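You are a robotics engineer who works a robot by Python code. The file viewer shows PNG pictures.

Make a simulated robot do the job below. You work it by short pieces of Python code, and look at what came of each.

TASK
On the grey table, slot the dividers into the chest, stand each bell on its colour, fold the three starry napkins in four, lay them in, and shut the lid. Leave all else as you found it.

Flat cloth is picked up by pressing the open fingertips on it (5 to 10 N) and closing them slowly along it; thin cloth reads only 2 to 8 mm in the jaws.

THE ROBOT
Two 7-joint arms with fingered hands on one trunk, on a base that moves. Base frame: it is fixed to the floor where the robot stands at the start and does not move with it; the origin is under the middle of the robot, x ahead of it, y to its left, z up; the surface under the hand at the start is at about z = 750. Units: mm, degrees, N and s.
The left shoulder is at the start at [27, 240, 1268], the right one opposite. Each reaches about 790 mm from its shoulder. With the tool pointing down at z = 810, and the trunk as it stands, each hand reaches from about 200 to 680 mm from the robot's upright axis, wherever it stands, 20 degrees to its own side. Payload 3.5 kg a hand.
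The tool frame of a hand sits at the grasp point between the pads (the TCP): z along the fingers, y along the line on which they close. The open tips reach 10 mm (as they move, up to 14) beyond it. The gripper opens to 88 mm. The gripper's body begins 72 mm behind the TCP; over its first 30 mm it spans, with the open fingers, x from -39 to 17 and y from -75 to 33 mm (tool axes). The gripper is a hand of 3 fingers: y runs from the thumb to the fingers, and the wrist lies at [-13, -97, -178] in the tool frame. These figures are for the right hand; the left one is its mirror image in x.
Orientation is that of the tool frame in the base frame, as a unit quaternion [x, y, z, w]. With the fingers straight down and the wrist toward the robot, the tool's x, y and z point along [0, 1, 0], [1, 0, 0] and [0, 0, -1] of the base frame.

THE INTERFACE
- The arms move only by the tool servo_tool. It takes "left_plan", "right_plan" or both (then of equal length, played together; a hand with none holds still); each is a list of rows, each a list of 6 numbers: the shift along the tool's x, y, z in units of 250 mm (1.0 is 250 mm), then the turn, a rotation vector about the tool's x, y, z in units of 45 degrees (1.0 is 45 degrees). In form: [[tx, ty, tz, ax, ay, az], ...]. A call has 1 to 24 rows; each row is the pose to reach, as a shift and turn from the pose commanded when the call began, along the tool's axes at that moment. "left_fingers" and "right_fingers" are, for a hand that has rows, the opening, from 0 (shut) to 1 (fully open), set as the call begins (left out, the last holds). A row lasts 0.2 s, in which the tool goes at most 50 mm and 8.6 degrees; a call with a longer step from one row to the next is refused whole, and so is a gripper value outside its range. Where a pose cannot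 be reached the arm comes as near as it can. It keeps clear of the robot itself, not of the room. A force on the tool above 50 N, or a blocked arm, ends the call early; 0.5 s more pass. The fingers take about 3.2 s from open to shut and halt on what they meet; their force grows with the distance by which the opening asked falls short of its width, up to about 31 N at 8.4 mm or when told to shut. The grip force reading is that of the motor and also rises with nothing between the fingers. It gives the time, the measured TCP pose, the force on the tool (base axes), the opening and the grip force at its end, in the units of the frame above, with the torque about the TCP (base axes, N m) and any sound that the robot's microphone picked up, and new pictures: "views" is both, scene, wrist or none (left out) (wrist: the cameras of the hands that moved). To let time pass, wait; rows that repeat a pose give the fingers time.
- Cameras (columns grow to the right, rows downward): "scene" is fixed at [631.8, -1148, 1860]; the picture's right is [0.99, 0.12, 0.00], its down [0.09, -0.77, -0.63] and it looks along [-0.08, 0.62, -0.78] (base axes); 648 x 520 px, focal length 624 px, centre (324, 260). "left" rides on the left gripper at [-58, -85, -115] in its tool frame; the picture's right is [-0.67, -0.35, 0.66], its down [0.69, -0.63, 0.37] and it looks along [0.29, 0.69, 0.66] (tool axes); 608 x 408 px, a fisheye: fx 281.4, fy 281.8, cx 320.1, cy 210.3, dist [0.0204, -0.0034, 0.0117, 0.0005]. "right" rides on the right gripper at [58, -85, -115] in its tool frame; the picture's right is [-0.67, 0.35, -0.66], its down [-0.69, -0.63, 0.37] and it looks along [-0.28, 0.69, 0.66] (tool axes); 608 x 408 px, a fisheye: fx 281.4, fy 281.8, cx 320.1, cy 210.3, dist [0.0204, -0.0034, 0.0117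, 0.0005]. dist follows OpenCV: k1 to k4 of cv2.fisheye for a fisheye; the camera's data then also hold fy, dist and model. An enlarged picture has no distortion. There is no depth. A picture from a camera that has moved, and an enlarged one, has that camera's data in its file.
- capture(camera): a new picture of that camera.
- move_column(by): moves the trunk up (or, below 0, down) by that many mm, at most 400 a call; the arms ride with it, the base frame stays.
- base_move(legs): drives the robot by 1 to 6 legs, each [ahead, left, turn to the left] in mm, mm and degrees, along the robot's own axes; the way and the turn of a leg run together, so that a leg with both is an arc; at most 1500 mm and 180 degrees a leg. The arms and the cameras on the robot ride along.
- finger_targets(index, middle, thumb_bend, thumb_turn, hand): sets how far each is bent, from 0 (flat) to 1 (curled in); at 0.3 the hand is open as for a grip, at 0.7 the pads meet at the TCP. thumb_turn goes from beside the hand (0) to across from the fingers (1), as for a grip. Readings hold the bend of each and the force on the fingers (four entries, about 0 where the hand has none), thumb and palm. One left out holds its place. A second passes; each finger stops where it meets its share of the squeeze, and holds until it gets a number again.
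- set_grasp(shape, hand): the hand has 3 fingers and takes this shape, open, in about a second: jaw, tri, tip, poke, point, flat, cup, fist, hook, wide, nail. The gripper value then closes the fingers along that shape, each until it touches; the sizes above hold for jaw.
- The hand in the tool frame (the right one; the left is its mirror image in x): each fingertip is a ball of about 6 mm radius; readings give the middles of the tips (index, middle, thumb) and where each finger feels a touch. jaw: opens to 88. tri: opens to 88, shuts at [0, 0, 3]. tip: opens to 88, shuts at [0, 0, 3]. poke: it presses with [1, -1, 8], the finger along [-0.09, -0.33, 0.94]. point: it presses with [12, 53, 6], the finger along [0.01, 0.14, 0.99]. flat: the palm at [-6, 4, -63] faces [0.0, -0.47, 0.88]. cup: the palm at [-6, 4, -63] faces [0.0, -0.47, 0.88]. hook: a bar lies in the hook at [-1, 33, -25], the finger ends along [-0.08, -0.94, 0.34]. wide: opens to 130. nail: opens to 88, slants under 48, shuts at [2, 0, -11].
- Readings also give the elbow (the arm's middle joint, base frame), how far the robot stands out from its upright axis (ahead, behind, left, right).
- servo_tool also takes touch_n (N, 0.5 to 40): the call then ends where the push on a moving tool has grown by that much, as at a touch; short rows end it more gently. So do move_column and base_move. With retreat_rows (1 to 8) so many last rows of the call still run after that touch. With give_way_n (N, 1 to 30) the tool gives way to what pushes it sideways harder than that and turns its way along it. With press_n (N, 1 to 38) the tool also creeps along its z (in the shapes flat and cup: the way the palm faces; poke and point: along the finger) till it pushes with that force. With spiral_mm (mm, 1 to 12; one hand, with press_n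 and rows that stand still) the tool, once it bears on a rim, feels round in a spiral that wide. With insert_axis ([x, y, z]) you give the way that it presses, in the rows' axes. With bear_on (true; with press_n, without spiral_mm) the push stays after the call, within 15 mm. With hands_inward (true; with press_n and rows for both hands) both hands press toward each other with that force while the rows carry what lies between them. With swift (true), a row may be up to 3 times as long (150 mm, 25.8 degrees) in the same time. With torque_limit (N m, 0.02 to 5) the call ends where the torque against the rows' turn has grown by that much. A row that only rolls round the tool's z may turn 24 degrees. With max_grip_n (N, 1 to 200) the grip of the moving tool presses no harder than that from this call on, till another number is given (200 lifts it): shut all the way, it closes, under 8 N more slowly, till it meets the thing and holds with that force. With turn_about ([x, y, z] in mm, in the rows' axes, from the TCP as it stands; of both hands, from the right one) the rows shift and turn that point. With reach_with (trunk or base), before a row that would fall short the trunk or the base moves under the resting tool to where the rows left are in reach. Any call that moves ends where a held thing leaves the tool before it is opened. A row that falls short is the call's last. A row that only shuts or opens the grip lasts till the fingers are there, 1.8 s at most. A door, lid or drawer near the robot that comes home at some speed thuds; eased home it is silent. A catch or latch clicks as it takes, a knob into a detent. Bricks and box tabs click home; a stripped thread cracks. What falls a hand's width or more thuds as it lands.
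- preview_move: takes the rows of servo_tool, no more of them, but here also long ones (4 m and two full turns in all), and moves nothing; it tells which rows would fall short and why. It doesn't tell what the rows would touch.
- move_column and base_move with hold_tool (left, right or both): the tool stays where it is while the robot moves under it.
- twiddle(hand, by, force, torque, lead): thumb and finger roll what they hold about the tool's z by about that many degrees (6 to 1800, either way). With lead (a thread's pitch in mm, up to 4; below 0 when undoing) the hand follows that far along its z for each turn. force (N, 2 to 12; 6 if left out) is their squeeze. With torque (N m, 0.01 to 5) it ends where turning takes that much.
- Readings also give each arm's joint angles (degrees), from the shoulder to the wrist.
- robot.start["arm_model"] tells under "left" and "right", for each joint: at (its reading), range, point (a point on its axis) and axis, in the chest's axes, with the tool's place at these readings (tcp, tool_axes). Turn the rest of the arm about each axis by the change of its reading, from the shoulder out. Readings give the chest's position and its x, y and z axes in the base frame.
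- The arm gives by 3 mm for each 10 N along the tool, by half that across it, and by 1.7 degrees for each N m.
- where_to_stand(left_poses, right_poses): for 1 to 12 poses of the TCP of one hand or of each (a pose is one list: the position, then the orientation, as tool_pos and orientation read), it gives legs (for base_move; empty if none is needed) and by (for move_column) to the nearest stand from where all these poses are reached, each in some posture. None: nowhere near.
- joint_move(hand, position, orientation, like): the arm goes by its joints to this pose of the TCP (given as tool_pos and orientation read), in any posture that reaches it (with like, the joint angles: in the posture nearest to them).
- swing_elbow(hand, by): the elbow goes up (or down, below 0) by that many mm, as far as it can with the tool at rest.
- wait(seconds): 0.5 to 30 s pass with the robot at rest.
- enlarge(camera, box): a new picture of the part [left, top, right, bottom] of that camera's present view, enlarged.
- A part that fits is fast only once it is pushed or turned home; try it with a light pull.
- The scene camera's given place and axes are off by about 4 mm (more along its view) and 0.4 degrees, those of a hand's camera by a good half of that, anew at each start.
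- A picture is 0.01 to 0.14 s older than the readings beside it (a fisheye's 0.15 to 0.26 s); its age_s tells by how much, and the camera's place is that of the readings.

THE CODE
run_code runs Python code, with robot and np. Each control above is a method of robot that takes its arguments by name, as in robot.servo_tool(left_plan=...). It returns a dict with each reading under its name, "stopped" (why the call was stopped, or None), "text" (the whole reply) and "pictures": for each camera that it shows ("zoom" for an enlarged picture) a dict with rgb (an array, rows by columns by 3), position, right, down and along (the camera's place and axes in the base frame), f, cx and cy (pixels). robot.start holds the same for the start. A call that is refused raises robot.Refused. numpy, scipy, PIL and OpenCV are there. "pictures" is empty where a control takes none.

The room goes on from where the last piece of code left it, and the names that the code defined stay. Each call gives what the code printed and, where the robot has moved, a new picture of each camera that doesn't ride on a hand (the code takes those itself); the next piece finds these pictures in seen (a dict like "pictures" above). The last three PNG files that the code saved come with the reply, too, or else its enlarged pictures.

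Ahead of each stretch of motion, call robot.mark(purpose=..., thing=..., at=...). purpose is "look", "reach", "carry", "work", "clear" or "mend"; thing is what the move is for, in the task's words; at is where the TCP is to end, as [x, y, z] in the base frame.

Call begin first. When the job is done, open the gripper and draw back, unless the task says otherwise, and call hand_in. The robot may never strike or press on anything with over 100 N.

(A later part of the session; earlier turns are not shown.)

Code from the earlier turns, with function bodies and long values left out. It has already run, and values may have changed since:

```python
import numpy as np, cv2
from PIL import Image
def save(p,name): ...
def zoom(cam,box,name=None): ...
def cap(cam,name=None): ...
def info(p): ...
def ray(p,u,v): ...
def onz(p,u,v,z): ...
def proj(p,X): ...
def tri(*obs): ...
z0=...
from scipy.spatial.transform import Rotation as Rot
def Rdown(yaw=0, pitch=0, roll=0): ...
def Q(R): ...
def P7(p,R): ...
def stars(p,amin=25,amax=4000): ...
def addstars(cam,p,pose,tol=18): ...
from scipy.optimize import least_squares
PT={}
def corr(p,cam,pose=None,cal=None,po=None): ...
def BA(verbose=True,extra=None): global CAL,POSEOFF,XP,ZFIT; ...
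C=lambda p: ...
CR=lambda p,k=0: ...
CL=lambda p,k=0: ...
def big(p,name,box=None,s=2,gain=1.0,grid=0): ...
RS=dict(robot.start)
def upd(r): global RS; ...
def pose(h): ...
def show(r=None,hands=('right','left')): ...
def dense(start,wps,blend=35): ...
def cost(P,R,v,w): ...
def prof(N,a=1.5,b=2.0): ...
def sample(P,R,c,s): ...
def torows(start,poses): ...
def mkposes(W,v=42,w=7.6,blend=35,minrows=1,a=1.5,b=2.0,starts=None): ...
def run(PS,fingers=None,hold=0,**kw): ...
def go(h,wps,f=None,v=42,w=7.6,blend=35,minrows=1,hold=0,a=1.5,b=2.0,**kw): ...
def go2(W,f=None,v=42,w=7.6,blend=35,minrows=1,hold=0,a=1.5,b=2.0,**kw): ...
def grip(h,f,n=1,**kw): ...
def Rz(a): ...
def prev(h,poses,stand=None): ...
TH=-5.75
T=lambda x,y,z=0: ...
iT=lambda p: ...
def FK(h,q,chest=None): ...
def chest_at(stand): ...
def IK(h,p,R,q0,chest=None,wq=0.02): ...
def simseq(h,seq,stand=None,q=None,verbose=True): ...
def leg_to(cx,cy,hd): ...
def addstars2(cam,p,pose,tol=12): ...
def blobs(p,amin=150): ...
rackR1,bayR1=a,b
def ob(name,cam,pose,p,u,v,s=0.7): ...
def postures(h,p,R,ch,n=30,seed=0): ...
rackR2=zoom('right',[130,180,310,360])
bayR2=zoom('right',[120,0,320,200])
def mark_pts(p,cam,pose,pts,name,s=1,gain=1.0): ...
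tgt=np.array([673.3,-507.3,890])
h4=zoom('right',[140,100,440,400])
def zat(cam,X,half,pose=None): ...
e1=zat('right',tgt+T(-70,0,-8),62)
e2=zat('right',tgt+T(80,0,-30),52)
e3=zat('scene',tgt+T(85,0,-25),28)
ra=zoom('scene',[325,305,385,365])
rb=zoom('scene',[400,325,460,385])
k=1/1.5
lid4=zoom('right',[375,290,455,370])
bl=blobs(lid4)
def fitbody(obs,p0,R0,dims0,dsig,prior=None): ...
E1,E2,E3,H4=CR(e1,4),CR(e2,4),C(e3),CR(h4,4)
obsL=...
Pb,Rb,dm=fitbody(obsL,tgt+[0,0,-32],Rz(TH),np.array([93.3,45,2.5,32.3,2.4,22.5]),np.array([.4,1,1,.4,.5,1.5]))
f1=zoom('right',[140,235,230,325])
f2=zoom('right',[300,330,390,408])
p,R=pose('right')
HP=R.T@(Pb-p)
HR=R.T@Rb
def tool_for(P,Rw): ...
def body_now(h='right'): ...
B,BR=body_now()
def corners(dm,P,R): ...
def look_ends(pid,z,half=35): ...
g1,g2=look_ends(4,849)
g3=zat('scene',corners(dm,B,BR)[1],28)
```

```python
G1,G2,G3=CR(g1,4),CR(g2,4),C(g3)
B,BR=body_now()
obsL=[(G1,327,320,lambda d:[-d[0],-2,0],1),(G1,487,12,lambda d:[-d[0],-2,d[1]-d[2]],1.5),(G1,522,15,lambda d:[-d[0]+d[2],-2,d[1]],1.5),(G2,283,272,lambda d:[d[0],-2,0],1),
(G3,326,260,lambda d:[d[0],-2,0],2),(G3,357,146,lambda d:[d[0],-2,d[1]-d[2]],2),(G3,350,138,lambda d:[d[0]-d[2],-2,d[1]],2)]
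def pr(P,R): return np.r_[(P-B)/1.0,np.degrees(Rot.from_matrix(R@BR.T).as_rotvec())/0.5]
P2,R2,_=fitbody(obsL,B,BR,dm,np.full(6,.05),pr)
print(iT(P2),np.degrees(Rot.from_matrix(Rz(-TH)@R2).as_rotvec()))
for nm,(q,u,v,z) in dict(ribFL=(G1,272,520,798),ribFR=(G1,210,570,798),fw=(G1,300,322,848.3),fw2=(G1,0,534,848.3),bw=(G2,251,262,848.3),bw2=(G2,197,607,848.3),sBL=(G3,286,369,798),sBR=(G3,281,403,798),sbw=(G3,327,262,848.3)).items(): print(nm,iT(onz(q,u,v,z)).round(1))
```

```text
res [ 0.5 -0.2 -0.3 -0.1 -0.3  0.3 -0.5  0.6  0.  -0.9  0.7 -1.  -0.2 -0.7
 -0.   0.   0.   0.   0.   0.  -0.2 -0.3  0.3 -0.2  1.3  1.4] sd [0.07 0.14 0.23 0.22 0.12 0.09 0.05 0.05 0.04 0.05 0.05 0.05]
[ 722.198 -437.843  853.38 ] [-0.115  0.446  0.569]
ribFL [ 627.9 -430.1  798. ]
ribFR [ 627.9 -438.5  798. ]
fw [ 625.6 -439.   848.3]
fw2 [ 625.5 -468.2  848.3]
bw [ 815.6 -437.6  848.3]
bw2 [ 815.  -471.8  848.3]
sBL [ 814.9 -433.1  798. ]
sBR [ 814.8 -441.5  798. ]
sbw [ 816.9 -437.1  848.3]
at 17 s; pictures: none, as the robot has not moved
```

```python
print(info(g1)); 
z=robot.capture(camera='right'); print(z['text'][:600]); print(info(z['pictures']['right']))
p,R=pose('right'); print(p+R@np.array([58,-85,-115]))
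g1b,g2b=look_ends(4,849); print(info(g1b))
```

```text
{'position': array([ 607.5, -591.9,  994.8]), 'right': array([0.732, 0.214, 0.647]), 'down': array([ 0.588, -0.678, -0.441]), 'along': array([ 0.345,  0.703, -0.622]), 'f': 1684.2, 'cx': 1413.7, 'cy': 486.7, 'age_s': 0.198}
taken
{'position': array([ 607.5, -591.9,  994.8]), 'right': array([0.732, 0.214, 0.647]), 'down': array([ 0.588, -0.678, -0.441]), 'along': array([ 0.345,  0.703, -0.622]), 'f': 281.4, 'cx': 320.1, 'cy': 210.3, 'fy': 281.8, 'dist': array([ 0.02 , -0.003,  0.012,  0.001]), 'model': 'fisheye', 'age_s': 0.198}
[ 607.514 -592.799  994.31 ]
{'position': array([ 607.5, -591.9,  994.8]), 'right': array([0.732, 0.214, 0.647]), 'down': array([ 0.588, -0.678, -0.441]), 'along': array([ 0.345,  0.703, -0.622]), 'f': 1684.2, 'cx': 1413.7, 'cy': 486.7, 'age_s': 0.198}
at 17 s; pictures: a.png, b.png
```

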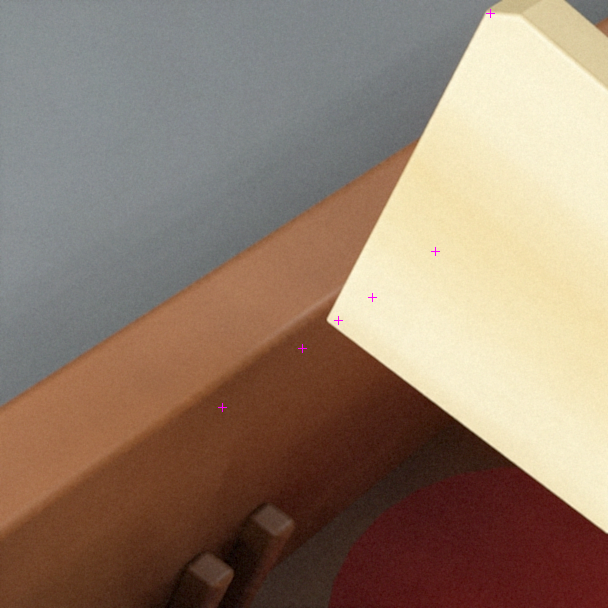

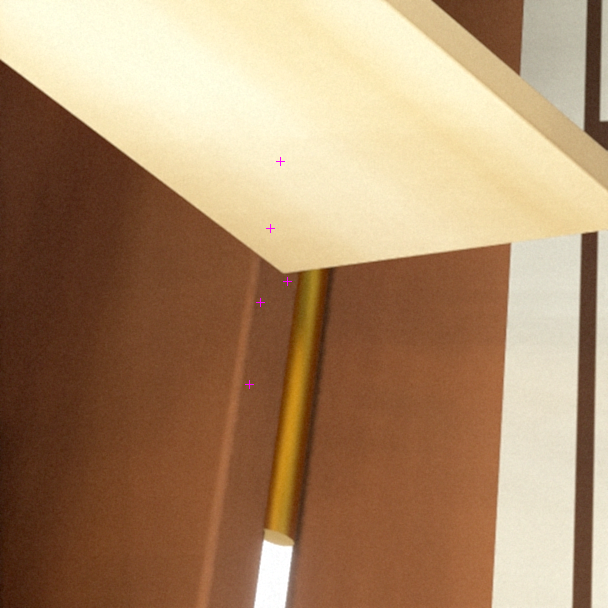

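```python
r=upd(robot.wait(seconds=0.5)); show(hands=['right'])
g1,g2=look_ends(5,849); print(info(g1)); p,R=pose('right'); print(p+R@np.array([58,-85,-115]))
B,BR=body_now(); print(iT(B))
g3=zat('scene',corners(dm,B,BR)[1],28); mark_pts(g3,'scene',None,corners(dm,B,BR),'c.png')
```

```text
t 18.0 stopped: None base [68.2, -275.6, 13.7] chest [87.2, -272.9, 1132.6]
right [ 671.5 -507.   883.3] yaw 82.8 z [-0.035  0.076 -0.996] F [-0.1, -1.7, -0.3] M [0.32, 0.0, -0.02] w 0.0 gf 24.7 elbow [398.0, -685.0, 1024.0] q [41.8, 61.1, -16.1, 73.6, 131.1, -98.7, -32.3]
{'position': array([ 607.5, -591.8,  994.9]), 'right': array([0.732, 0.214, 0.647]), 'down': array([ 0.588, -0.678, -0.441]), 'along': array([ 0.344,  0.703, -0.622]), 'f': 1688.4, 'cx': 1408.9, 'cy': 501.5, 'age_s': 0.209}
[ 607.414 -592.799  994.41 ]
[ 722.287 -437.576  853.146]
at 18 s; pictures: scene, a.png, b.png, c.png
```

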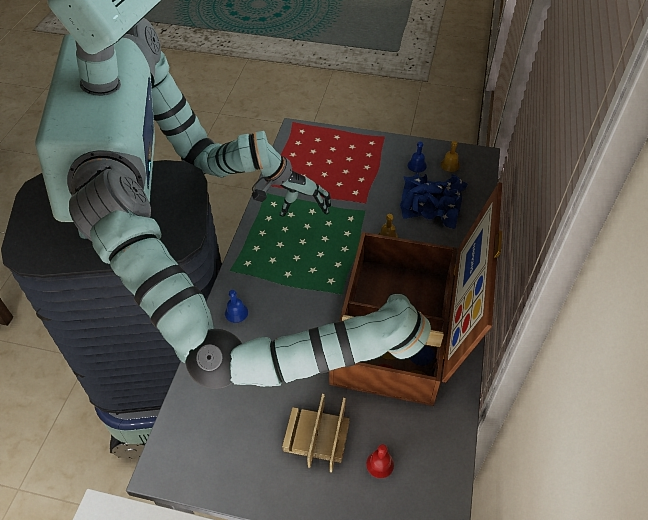

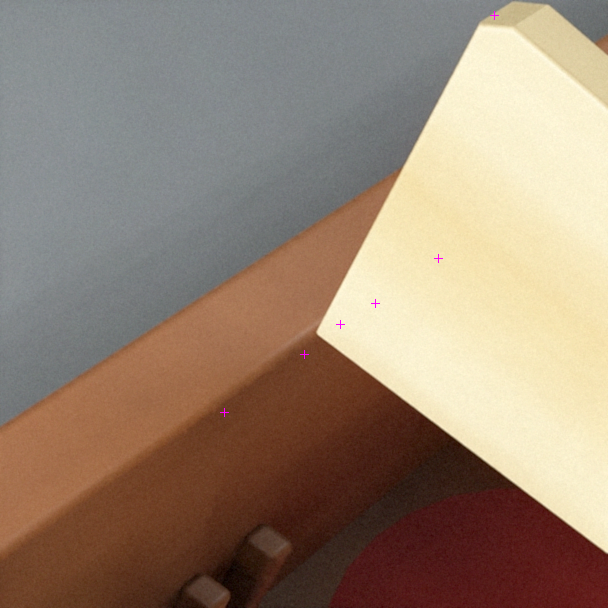

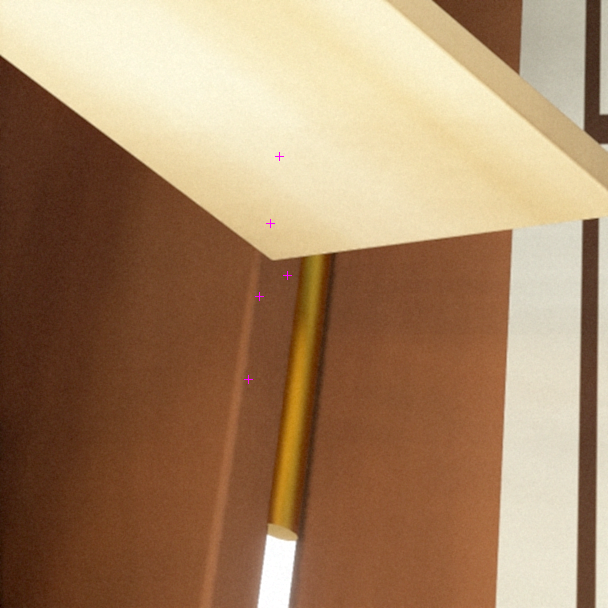

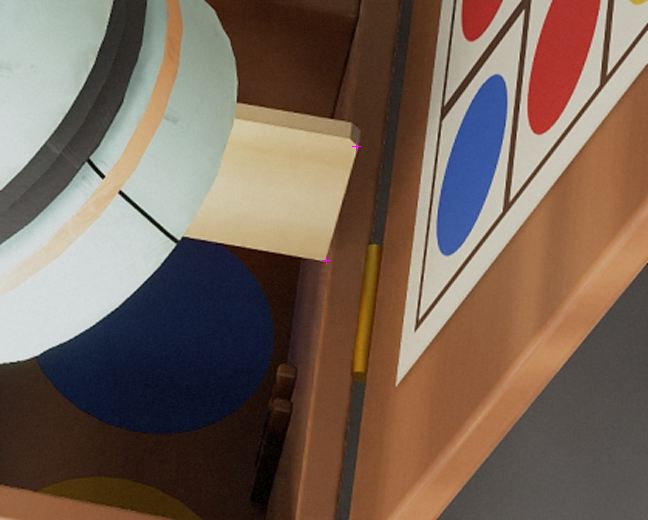

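```python
for n in list(PT): PT[n]=[o for o in PT[n] if not (o[0]=='right' and o[1] in (2,4))]
p=zoom('right',[170,30,330,130]); print('stars',addstars2('right',p,5))
ob('ribFL','right',5,g1,269,542,2); ob('ribFR','right',5,g1,207,591,2)
w1=zoom('right',[140,100,440,400]); big(w1,'a.png',s=1.5,gain=1.1); print(blobs(w1))
w2=zat('right',T(815,-437,798),30,5); big(w2,'b.png',s=1,gain=1.5)
w3=zoom('right',[360,290,450,400]); print(blobs(w3)); big(w3,'c.png',s=1)
```

```text
stars 29
[('b', 584.19, 466.97, 0.896, 4141), ('b', 326.92, 378.72, 0.99, 4340), ('b', 65.66, 341.93, 0.974, 10470), ('b', 438.54, 48.58, 0.709, 3414), ('r', 182.06, 415.98, 0.944, 8397), ('r', 568.48, 365.6, 0.846, 905), ('r', 19.42, 270.72, 0.732, 252), ('r', 150.32, 252.66, 0.984, 6446), ('y', 259.29, 454.82, 0.897, 674), ('y', 243.65, 321.65, 0.858, 3561)]
[('b', 470.68, 349.02, 0.993, 47008), ('r', 386.42, 85.5, 0.841, 6330), ('y', 148.42, 278.41, 0.748, 263)]
at 18 s; pictures: a.png, b.png, c.png
```

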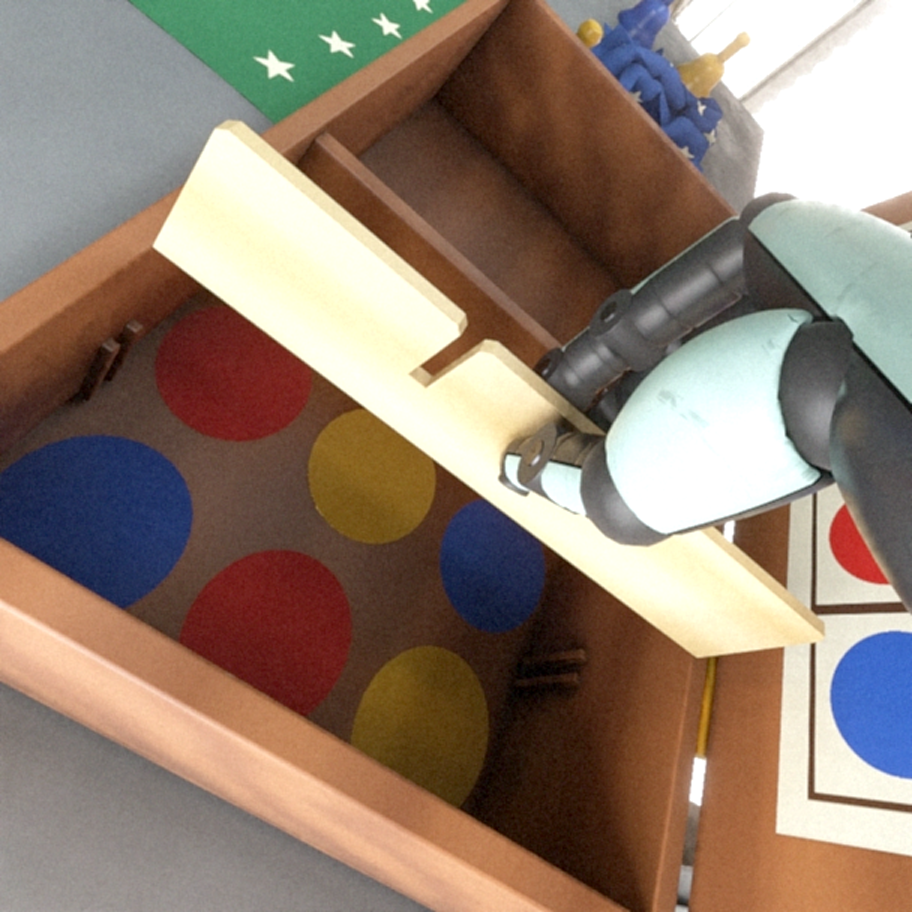

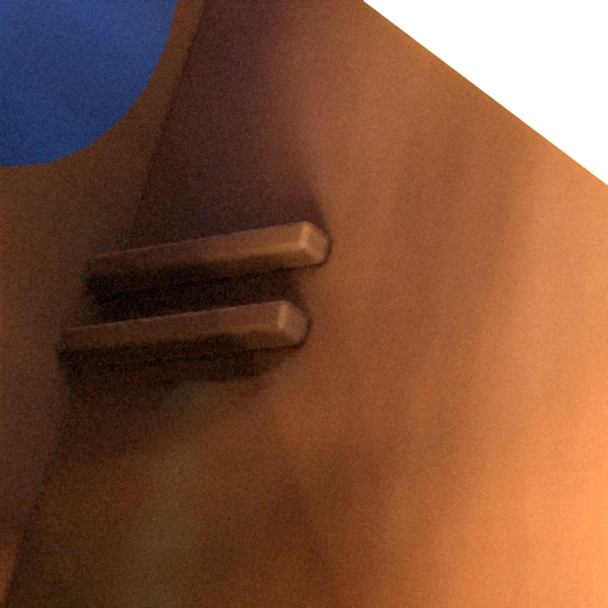

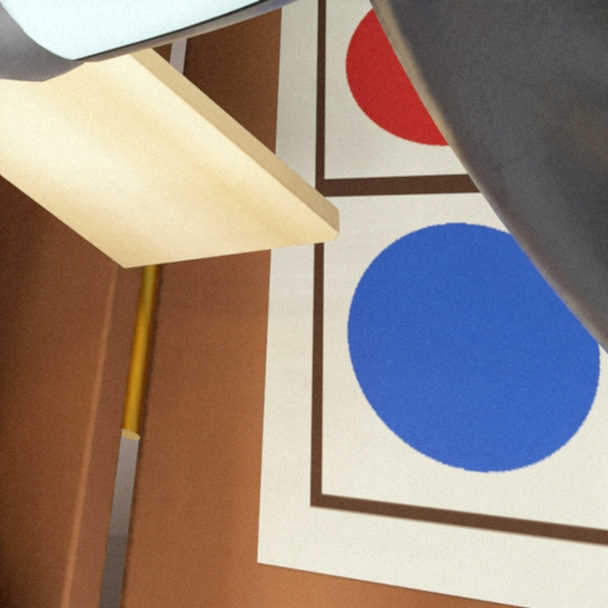

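```python
ob('ribBL','right',5,w2,317,244,2); ob('ribBR','right',5,w2,295,324,2)
def ex(X,zt): 
    z=[X[n][2] for n in ('ribFL','ribFR','ribBL','ribBR')]
    return np.r_[(np.array(z)-np.mean(z))/0.2]
BA(extra=ex)
for n in XP:
    if n.startswith('rib') or n.startswith('spot'): print(n,iT(XP[n]).round(1))
G1,G2,G3,W1,W3=CR(g1,5),CR(g2,5),C(g3),CR(w1,5),CR(w3,5)
obsL=[(G1,317,332,lambda d:[-d[0],-2,0],1),(G1,479,23,lambda d:[-d[0],-2,d[1]-d[2]],1.5),(G1,513,27,lambda d:[-d[0]+d[2],-2,d[1]],1.5),(G1,549,6,lambda d:[-d[0]+d[2],2,d[1]],2),(G2,273,260,lambda d:[d[0],-2,0],1),
(W3,124,267,lambda d:[d[0],-2,0],1),(W3,333,240,lambda d:[d[0],-2,d[1]-d[2]],1.5),(W3,339,235,lambda d:[d[0]-d[2],-2,d[1]],1.5),(W3,339,211,lambda d:[d[0]-d[2],2,d[1]],1.5),
(W1,409*k,374*k,lambda d:[-d[3]-d[4],-2,d[5]],1),(W1,426*k,386*k,lambda d:[-d[3]+d[4],-2,d[5]],1),
(G3,326,260,lambda d:[d[0],-2,0],2),(G3,357,146,lambda d:[d[0],-2,d[1]-d[2]],2),(G3,350,138,lambda d:[d[0]-d[2],-2,d[1]],2)]
Pb,Rb,dm=fitbody(obsL,B,BR,np.array([93.8,45,2.,32.3,2.5,22.5]),np.array([.4,.5,.3,.4,.3,1]))
print(iT(Pb),dm,np.degrees(Rot.from_matrix(Rz(-TH)@Rb).as_rotvec()))
zr=XP['ribFL'][2]+50.3
for nm,(q,u,v,z) in dict(fw=(G1,300,343,zr),fw2=(G1,0,557,zr),bw=(G2,251,258,zr),bw2=(G2,200,607,zr),sbw=(G3,327,262,zr)).items(): print(nm,iT(onz(q,u,v,z)).round(1))
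```

```text
scene [ 0.921 -2.333 -3.861  0.174 -0.369  0.128]
left [ 0.416 -0.183  2.756  0.196 -0.141  0.118]
right [-0.56  -0.728 -1.795 -0.165 -0.037 -0.191]
zt 749.4218074302538 cost 12.741437881858815
scene None 52 rms 0.25 None
left 0 48 rms 0.36 [ 0.029 -0.005  0.129  0.005 -0.015 -0.004]
right 0 52 rms 0.15 [-0.096 -0.108  0.217 -0.011 -0.009 -0.008]
left 1 31 rms 0.29 [ 0.019 -0.005 -0.195  0.004  0.    -0.009]
right 5 33 rms 0.15 [-0.089 -0.058  0.095 -0.008  0.003  0.018]
right 1 30 rms 0.12 [ 0.116  0.143 -0.297 -0.01   0.013 -0.007]
spotB [ 785.7 -403.5  757. ]
spotY [ 720.9 -403.4  756.6]
ribFL [ 627.9 -432.7  798.1]
ribFR [ 627.8 -441.   798.1]
ribBL [ 813.8 -433.1  798.1]
ribBR [ 813.7 -441.5  798.1]
res [ 0.1 -0.1 -0.   0.7 -0.4  0.4  0.4 -1.3 -0.5 -0.3  0.5  0.6  1.3  0.9
 -0.1 -0.7 -0.4 -1.3  0.3 -0.4 -0.   0.3 -0.6  0.7  0.5  0.5 -0.2  1.
  0.4 -0.3 -0.2  0.2 -0.2 -0.5] sd [0.1  0.2  0.34 0.17 0.12 0.09 0.15 0.2  0.09 0.23 0.19 0.38]
[ 720.827 -438.489  852.408] [93.954 44.841  1.928 32.391  2.449 21.955] [-0.266  0.725  1.248]
fw [ 625.6 -441.2  848.4]
fw2 [ 625.6 -470.2  848.4]
bw [ 814.4 -438.2  848.4]
bw2 [ 814.6 -472.4  848.4]
sbw [ 815.5 -436.8  848.4]
at 18 s; pictures: none, as the robot has not moved
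```

```python
p,R=pose('right'); HP=R.T@(Pb-p); HR=R.T@Rb; print(HP,np.degrees(Rot.from_matrix(HR@np.diag([-1,1,-1.])).as_rotvec()))
CH=TH-0.1; BX,BY=720.6,-437.1
r=go('right',[tool_for(T(BX,BY,851.5),Rz(CH))+(0,),tool_for(T(BX,BY,838),Rz(CH))+(0,),tool_for(T(BX,BY,801.5),Rz(CH))],v=5,w=0.7,touch_n=6,hold=2); show(hands=['right']); print(RS['right_fingertips'],RS['right_finger forces'])
B,BR=body_now(); print(iT(B))
g1,g2=look_ends(6,798)
g3=zat('scene',corners(dm,B,BR)[1],28); mark_pts(g3,'scene',None,corners(dm,B,BR),'c.png',gain=2)
```

```text
[-3.311 -3.468 30.606] [ 4.424 -1.737 -2.581]
t 21.5 stopped: None base [68.2, -275.6, 13.7] chest [87.1, -272.9, 1132.6]
right [ 671.1 -504.4  831.6] yaw 81.5 z [-0.026  0.088 -0.996] F [-1.5, -1.1, 0.6] M [0.22, -0.11, -0.19] w 0.0 gf 24.8 elbow [390.0, -677.0, 997.0] q [38.0, 56.5, -15.3, 71.0, 125.5, -93.5, -38.5]
[[4.6, 1.9, 2.8], [-5.7, 6.5, 4.1], [-2.9, -6.2, 1.3]] [16.9, 8.3, 0.0, 0.0, 25.2, 0.0]
[ 720.349 -435.622  800.708]
at 22 s; pictures: scene, a.png, b.png, c.png
```

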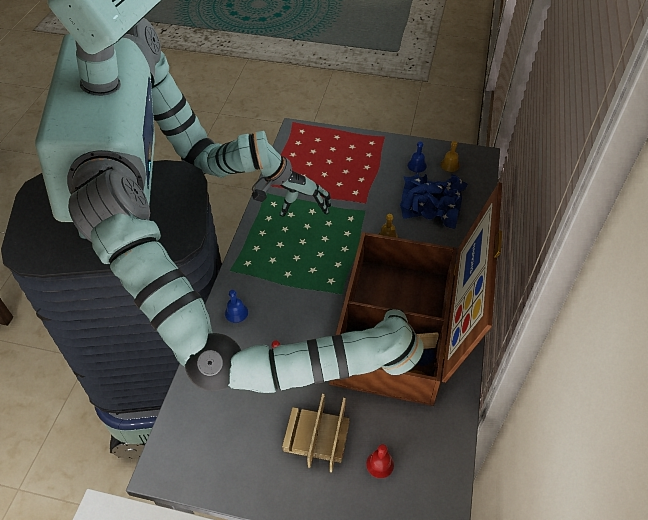

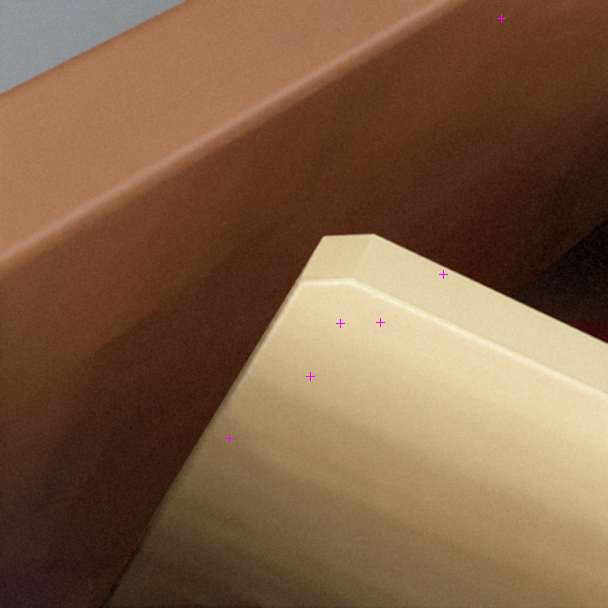

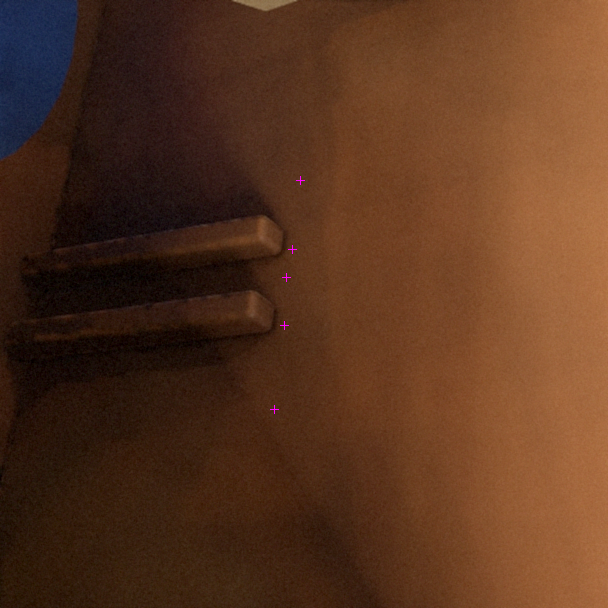

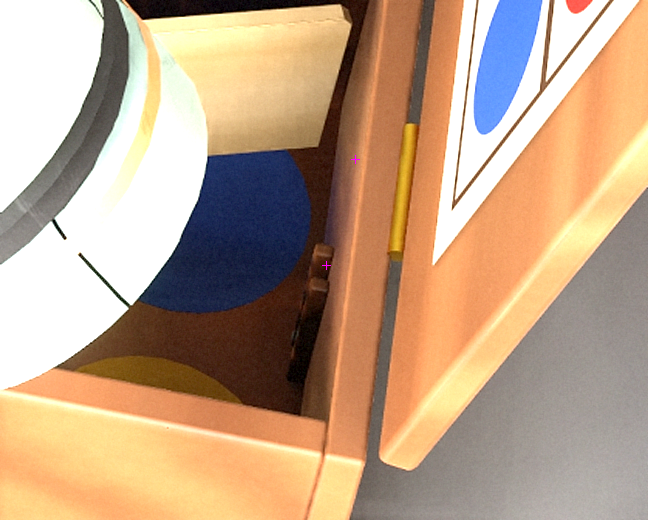

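```python
print(RS['right_bend'],RS['right_touch'])
w1=zoom('right',[140,100,440,400]); big(w1,'a.png',s=1.5,gain=1.1)
w2=zoom('right',[260,200,380,320]); big(w2,'b.png',s=1.5,gain=1.3)
s4=zoom('scene',[325,280,455,400]); big(s4,'c.png',s=1.5,gain=1.3)
```

```text
[0.71, 0.69, 0.68, 1.0] [[3.3, -0.8, 2.8], [-6.8, 3.2, 3.0], [-1.4, -3.2, 1.9]]
at 22 s; pictures: a.png, b.png, c.png
```

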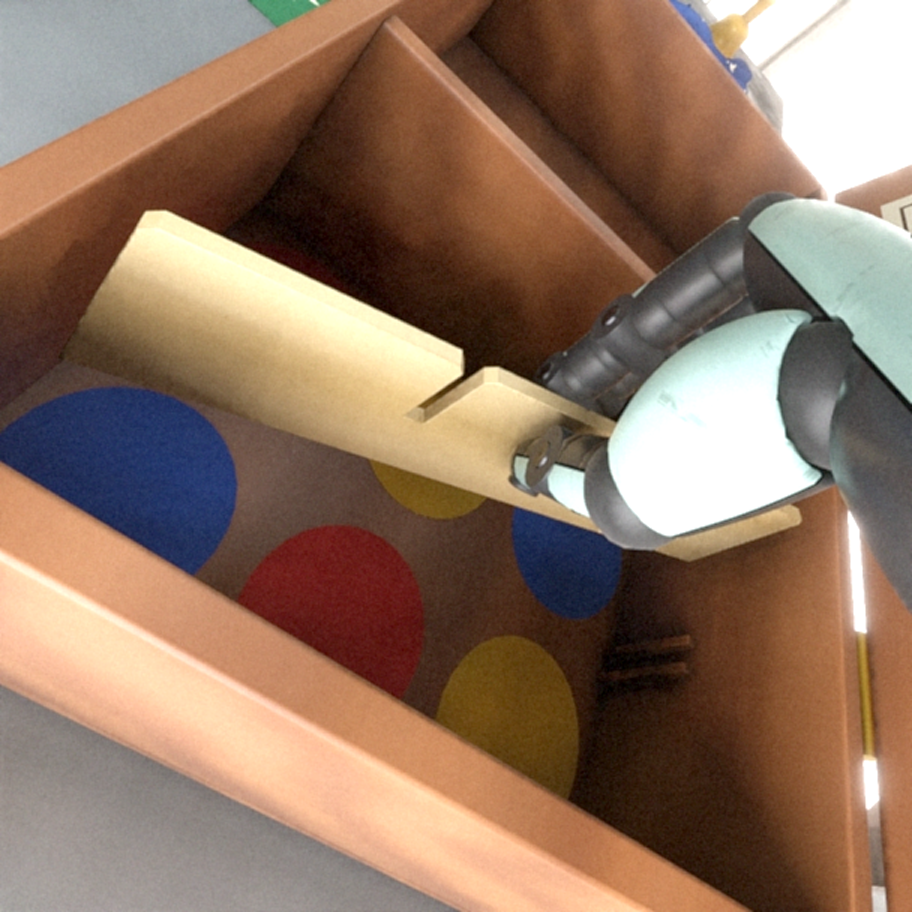

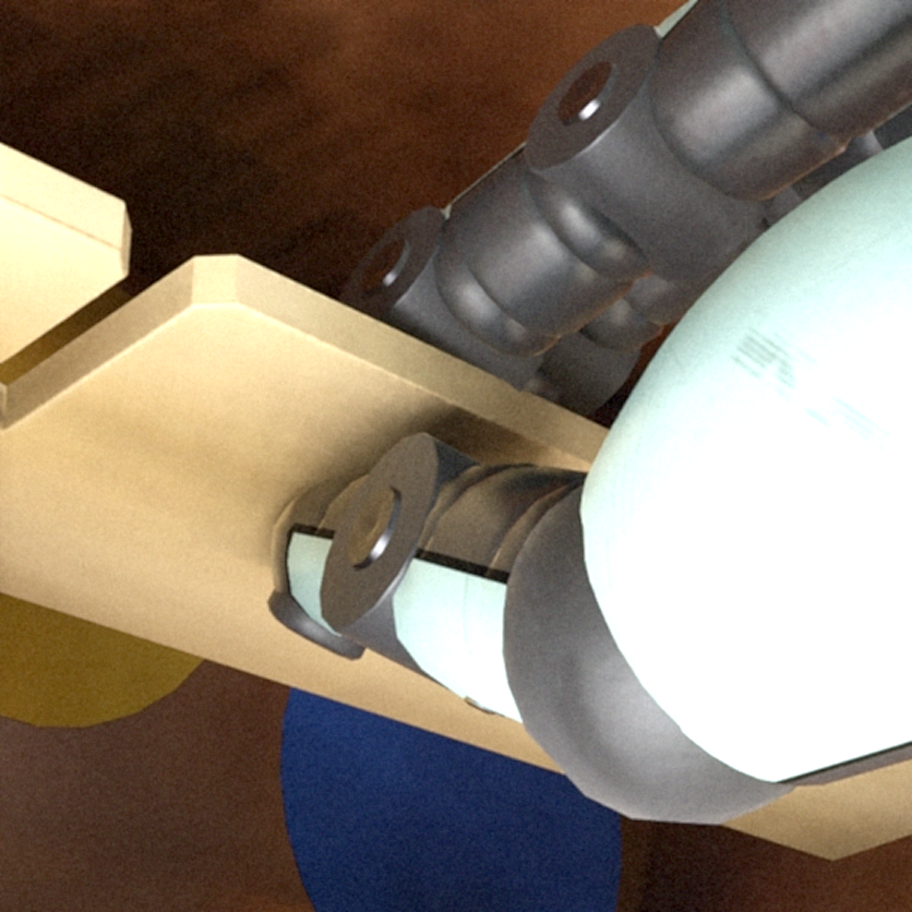

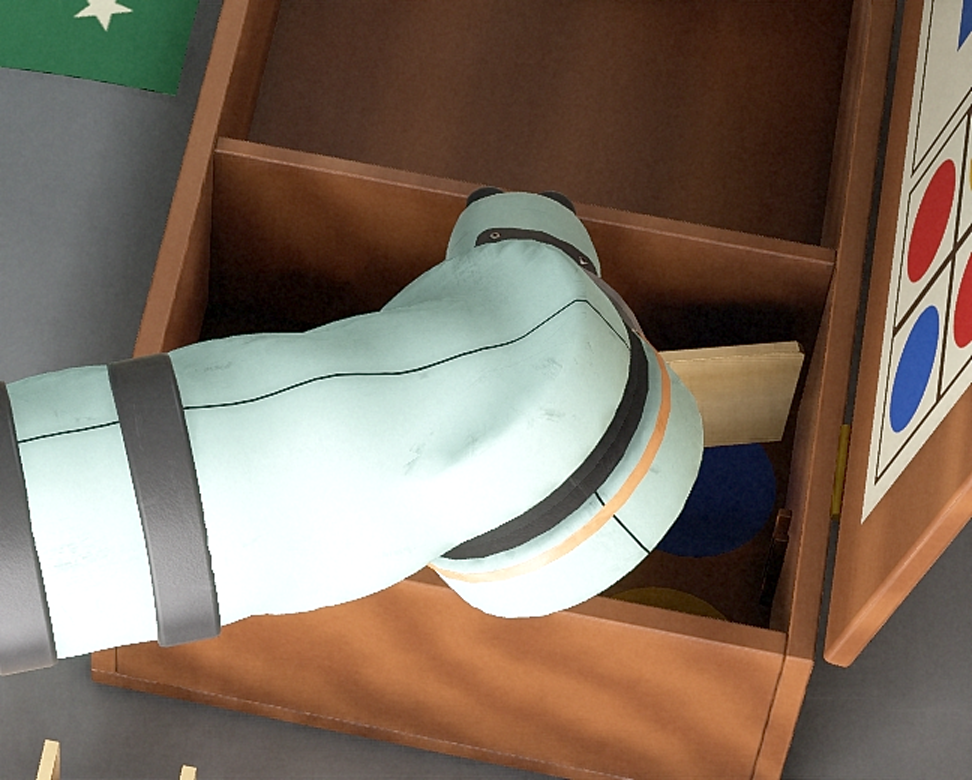

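```python
G1,G2,G3,W1,W2=CR(g1,6),CR(g2,6),C(g3),CR(w1,6),CR(w2,6)
obsL=[(G1,301,285,lambda d:[-d[0],-2,d[1]-d[2]],1.5),(G1,353,282,lambda d:[-d[0]+d[2],-2,d[1]],1.5),(G1,374,234,lambda d:[-d[0]+d[2],2,d[1]],2),(G1,324,236,lambda d:[-d[0],2,d[1]-d[2]],2),
(W1,63*k,357*k,lambda d:[-d[0],-2,0],2),(G2,267,11,lambda d:[d[0],-2,0],1.5),(W2,833*k,859*k,lambda d:[d[0],-2,0],1),(W1,799*k,524*k,lambda d:[d[0],-2,d[1]-d[2]],1.5),
(W1,404*k,414*k,lambda d:[-d[3]-d[4],-2,d[5]],1),(W1,421*k,421*k,lambda d:[-d[3]+d[4],-2,d[5]],1),
(G3,318,146,lambda d:[d[0],-2,0],2),(G3,351,24,lambda d:[d[0],-2,d[1]-d[2]],2)]
Pb,Rb,_=fitbody(obsL,B,Rz(TH+15),dm,np.full(6,.05))
print(iT(Pb),Rot.from_matrix(Rz(-TH)@Rb).as_euler('ZYX',degrees=True))
for i in range(2):
    r=upd(robot.wait(seconds=0.5)); print(RS['right_fingertips'],RS['right_finger forces'],RS['right_touch'])
w1b=zoom('right',[140,100,440,400]); big(w1b,'a.png',s=1.5,gain=1.1)
```

```text
res [ 0.  -0.7 -1.7 -0.1  0.6  0.4  1.6  0.4 -0.8  0.  -0.7 -0.7  0.5  0.4
 -0.3 -0.3 -0.7  0.5  0.7  0.6  0.8 -0.   0.8  0.  -0.3 -0.1  1.1  0.1
 -0.2  0.1] sd [0.1  0.3  0.4  0.43 0.21 0.16 0.05 0.05 0.04 0.05 0.05 0.05]
[ 720.935 -436.385  800.067] [19.658  2.672 -4.453]
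[[4.6, 1.9, 2.8], [-5.7, 6.5, 4.1], [-2.4, -5.3, 1.0]] [17.2, 8.2, 0.0, 0.1, 25.4, 0.1] [[3.7, -0.8, 2.9], [-6.8, 3.0, 3.3], [-0.9, -2.7, 2.1]]
[[4.6, 1.9, 2.8], [-6.2, 5.9, 3.7], [-0.9, -6.3, 3.2]] [18.4, 7.0, 0.0, 0.0, 25.4, 0.1] [[3.9, 0.1, 2.7], [-7.6, 1.7, 2.5], [0.0, -4.3, 1.7]]
at 23 s; pictures: scene, a.png
```

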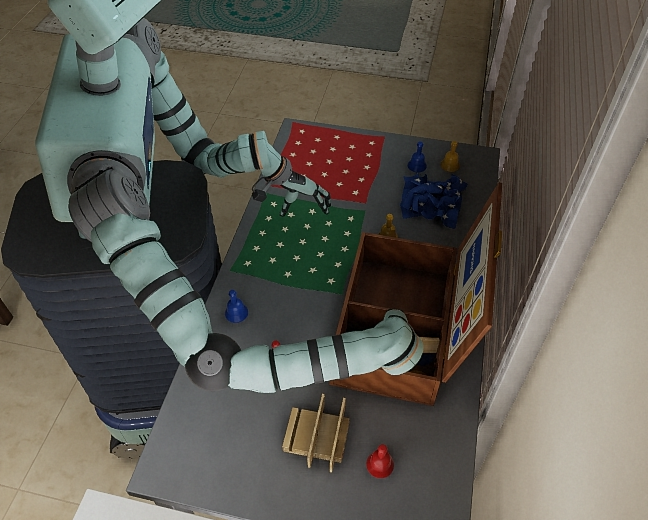

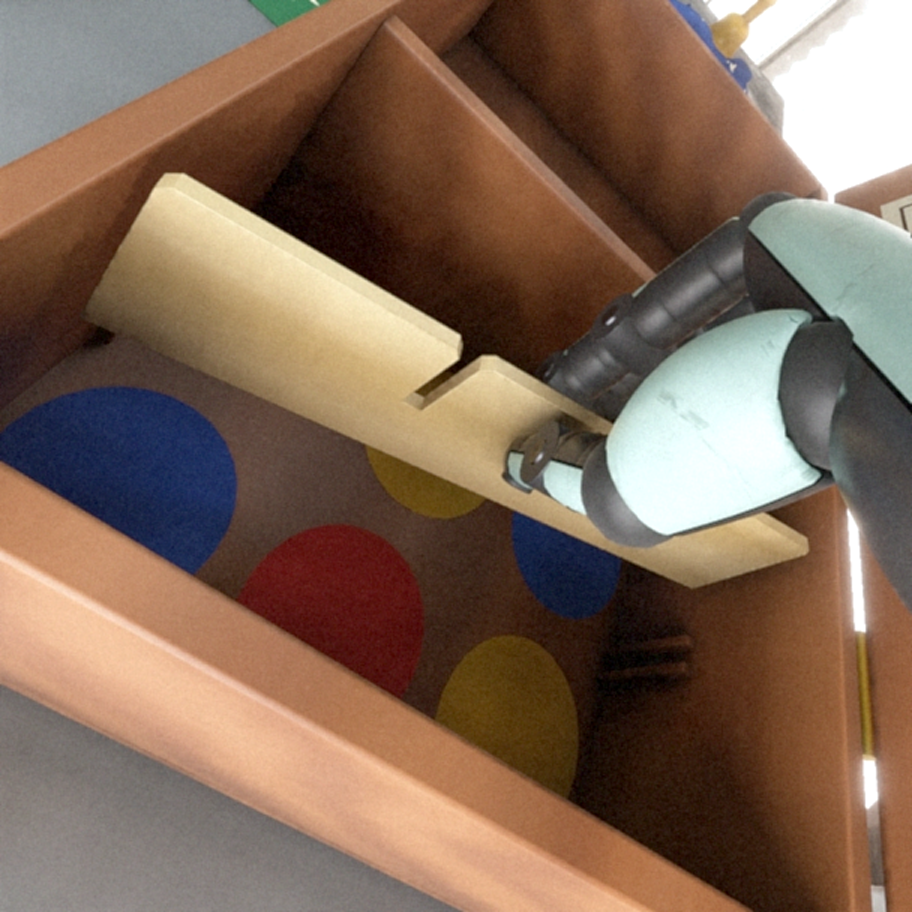

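```python
robot.mark(purpose='mend',thing='long divider',at=[671,-504,836])
p,R=pose('right')
r=go('right',[(p+[0,0,4],Rz(-8)@R)],f=0,max_grip_n=8,w=3,hold=2); show(hands=['right'])
def fing(h='right'): print(RS['time'],RS[h+'_fingertips'],RS[h+'_finger forces'],RS.get(h+'_touch'),RS[h+'_grasp_force'])
fing()
for i in range(3):
    r=upd(robot.wait(seconds=0.5)); fing()
w1=zoom('right',[140,100,440,400]); big(w1,'a.png',s=1.5,gain=1.1)
```

```text
t 24.2 stopped: None base [68.1, -275.6, 13.7] chest [87.1, -272.9, 1132.6]
right [ 670.8 -504.9  835.6] yaw 73.7 z [-0.01   0.086 -0.996] F [-2.1, 0.7, 0.1] M [0.11, -0.36, -0.4] w 0.0 gf 7.9 elbow [377.0, -689.0, 996.0] q [34.5, 58.2, -14.0, 76.9, 120.4, -86.1, -32.2]
24.2 [[5.1, 3.6, 3.9], [-8.3, 3.0, 3.2], [3.2, -7.5, 2.8]] [6.9, 1.0, 0.0, 0.0, 7.9, 0.0] [[5.2, -0.1, 4.6], [-9.5, -1.0, 2.7], [3.0, -3.7, 3.6]] 7.9
24.7 [[5.1, 3.6, 3.9], [-8.3, 3.0, 3.2], [3.3, -9.2, 2.6]] [6.7, 1.5, 0.0, 0.0, 8.0, 0.0] [[4.0, 0.2, 3.2], [-9.1, -1.1, 2.4], [2.8, -4.4, 2.0]] 8.3
25.2 [[5.1, 3.6, 3.9], [-8.3, 3.0, 3.2], [2.1, -8.5, 2.7]] [6.5, 1.6, 0.1, 0.1, 8.1, 0.0] [[5.2, -1.3, 3.5], [-9.6, -1.3, 2.3], [1.9, -5.0, 2.4]] 8.4
25.7 [[5.1, 3.6, 3.9], [-8.8, 3.9, 2.6], [1.1, -8.5, 3.6]] [6.1, 2.0, 0.1, 0.0, 8.1, 0.1] [[4.5, -1.3, 3.5], [-8.9, -0.8, 3.7], [0.7, -4.8, 3.1]] 7.7
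at 26 s; pictures: scene, a.png
```

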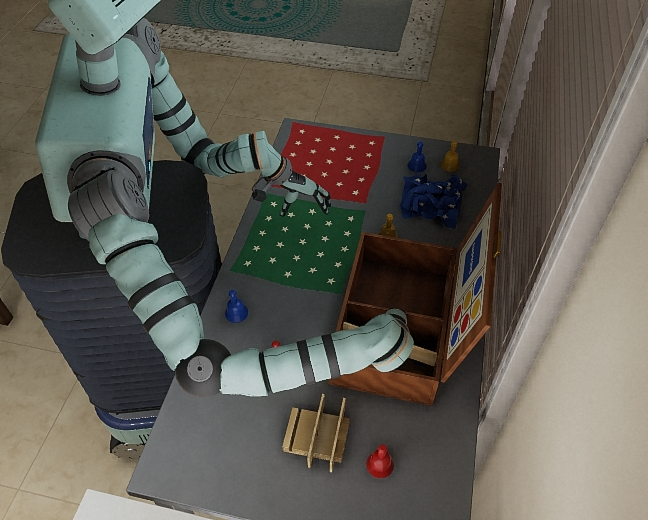

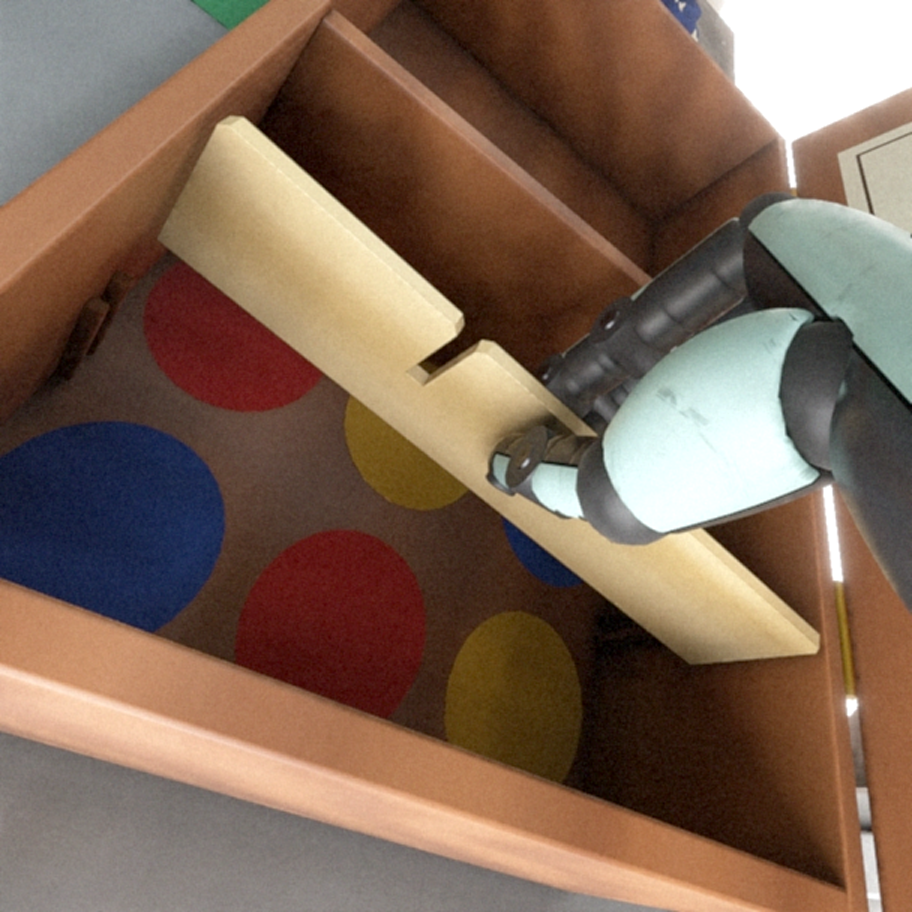

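```python
from scipy.ndimage import map_coordinates
def edge_obs(p,q,A,Bp,n=14,srch=8,sign=1,lo=0.08,hi=0.92):
    # find the brightness step near the projected segment A-Bp; sign=+1: bright side is to the left normal
    im=cv2.GaussianBlur(np.asarray(p['rgb']).astype(np.float32)[...,1],(0,0),0.8); out=[]
    a,b=proj(q,A),proj(q,Bp); t=(b-a)/np.linalg.norm(b-a); nn=np.array([-t[1],t[0]])*sign
    for s in np.linspace(lo,hi,n):
        c=a+(b-a)*s
        if not (srch+3<c[0]<im.shape[1]-srch-3 and srch+3<c[1]<im.shape[0]-srch-3): continue
        ds=np.arange(-srch,srch+.01,.25); pr=sum(map_coordinates(im,[c[1]+ds*nn[1]+o*t[1],c[0]+ds*nn[0]+o*t[0]],order=1) for o in (-2,0,2))/3
        g=np.gradient(pr)*4; i=int(np.argmax(g))
        if g[i]>6 and 0<i<len(ds)-1: out.append(c+ds[i]*nn)
    return out
def longedges(d):
    L,H,c=d[0],d[1],d[2]
    return [([-L,-2,0],[L,-2,0]),([-L,-2,0],[-L,-2,H-c]),([L,-2,0],[L,-2,H-c]),([-L+c,2,H],[-38,2,H]),([62,2,H],[L-c,2,H])]
def fit_edges(pics,edges,P,R,prior=None,center=(0,0,22),passes=(14,5,3),draw=None):
    for srch in passes:
        O=[]
        for p,q in pics:
            for A,Bp in edges:
                Aw,Bw=P+R@np.array(A,float),P+R@np.array(Bp,float); a,b=proj(q,Aw),proj(q,Bw); t=b-a
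                sg=np.sign((proj(q,P+R@np.array(center,float))-a)@np.array([-t[1],t[0]]))
                for uv in edge_obs(p,q,Aw,Bw,srch=srch,sign=sg): O.append((q,A,Bp,uv))
        def f(x):
            R2=Rot.from_rotvec(np.radians(x[3:])).as_matrix()@R; P2=P+x[:3]; r=[]
            for q,A,Bp,uv in O:
                a,b=proj(q,P2+R2@np.array(A,float)),proj(q,P2+R2@np.array(Bp,float)); t=(b-a)/np.linalg.norm(b-a)
                r.append((uv-a)@np.array([-t[1],t[0]])/0.7)
            return np.r_[r,prior(P2,R2) if prior else []]
        s=least_squares(f,np.zeros(6),loss='cauchy',f_scale=1.5); P=P+s.x[:3]; R=Rot.from_rotvec(np.radians(s.x[3:])).as_matrix()@R
    print('n',len(O),'med res',np.median(np.abs(s.fun)).round(2),'sd',np.sqrt(np.diag(np.linalg.pinv(s.jac.T@s.jac))).round(2))
    if draw:
        p,q=pics[0]; im=np.asarray(p['rgb']).astype(np.uint8).copy(); im=cv2.resize(im,None,fx=1.5,fy=1.5)
        for A,Bp in edges: cv2.line(im,tuple((proj(q,P+R@np.array(A,float))*1.5).round().astype(int)),tuple((proj(q,P+R@np.array(Bp,float))*1.5).round().astype(int)),(255,0,255),1)
        Image.fromarray(im).save(draw)
    return P,R
def eul(R): return Rot.from_matrix(Rz(-CH)@R).as_euler('ZYX',degrees=True).round(2)
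def meas_long(pid,P,R,draw='a.png',passes=(14,5,3)):
    w=zoom('right',[140,100,440,400]); s=zat('scene',P+R@[80,0,20],40)
    return fit_edges([(w,CR(w,pid)),(s,C(s))],longedges(dm),P,R,draw=draw,passes=passes)
W1=CR(w1,7); B,BR=body_now()
obsL=[(W1,160*k,239*k,lambda d:[-d[0],-2,0],1),(W1,690*k,664*k,lambda d:[d[0],-2,0],1),(W1,215*k,124*k,lambda d:[-d[0],-2,d[1]-d[2]],1),(W1,817*k,653*k,lambda d:[d[0],-2,d[1]-d[2]],1),(W1,404*k,372*k,lambda d:[-d[3]-d[4],-2,d[5]],1)]
Pb,Rb,_=fitbody(obsL,B,BR,dm,np.full(6,.05)); print(iT(Pb),eul(Rb))
Pb,Rb=meas_long(7,Pb,Rb); print(iT(Pb),eul(Rb))
```

```text
res [-0.7 -0.2  0.7  0.2  0.2  0.8 -0.6  0.3  0.5 -1.1 -0.   0.1 -0.1 -0.
 -0.  -0.1] sd [0.18 0.33 0.41 0.54 0.29 0.24 0.05 0.05 0.05 0.05 0.05 0.05]
[ 719.369 -435.999  803.147] [-9.63 -0.22  1.67]
n 102 med res 0.32 sd [0.04 0.09 0.14 0.14 0.08 0.07]
[ 719.284 -436.656  803.747] [-9.18  0.28  0.91]
at 26 s; pictures: a.png
```

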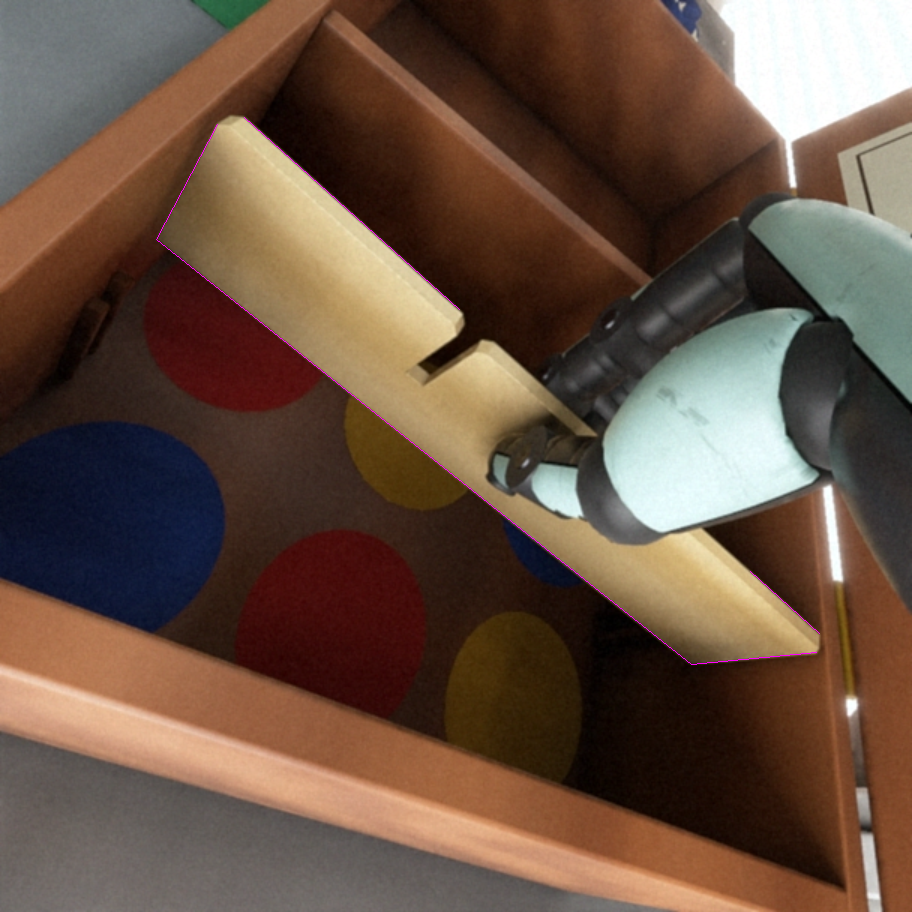

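```python
def setheld(P,R,h='right'):
    global HP,HR
    p,Rt=pose(h); HP=Rt.T@(P-p); HR=Rt.T@R; print('held',HP.round(2),np.degrees(Rot.from_matrix(HR@np.diag([-1,1,-1.])).as_rotvec()).round(2))
setheld(Pb,Rb)
robot.mark(purpose='carry',thing='long divider',at=[671,-505,789])
r=go('right',[tool_for(T(BX,BY,800.3),Rz(CH))],v=5,w=3,hold=3); fing()
Pb,Rb=meas_long(8,*body_now(),passes=(25,10,4,3)); print(iT(Pb),eul(Rb)); setheld(Pb,Rb)
g1,g2=look_ends(8,798,25)
```

```text
held [-2.56 -3.63 31.6 ] [ 3.58 -1.57 -1.19]
27.5 [[3.5, 3.0, 3.8], [-9.1, 4.1, 1.7], [1.7, -8.8, 2.1]] [5.5, 2.3, 0.0, 0.1, 7.9, 0.0] [[4.4, -0.6, 3.9], [-9.2, -1.6, 1.8], [1.1, -4.1, 3.0]] 8.4
n 99 med res 0.03 sd [0.04 0.09 0.12 0.13 0.08 0.06]
[ 719.721 -436.451  801.051] [-3.59 -0.1   0.09]
held [-2.54 -3.09 31.35] [ 3.55 -2.01  1.86]
at 28 s; pictures: scene, a.png, b.png
```

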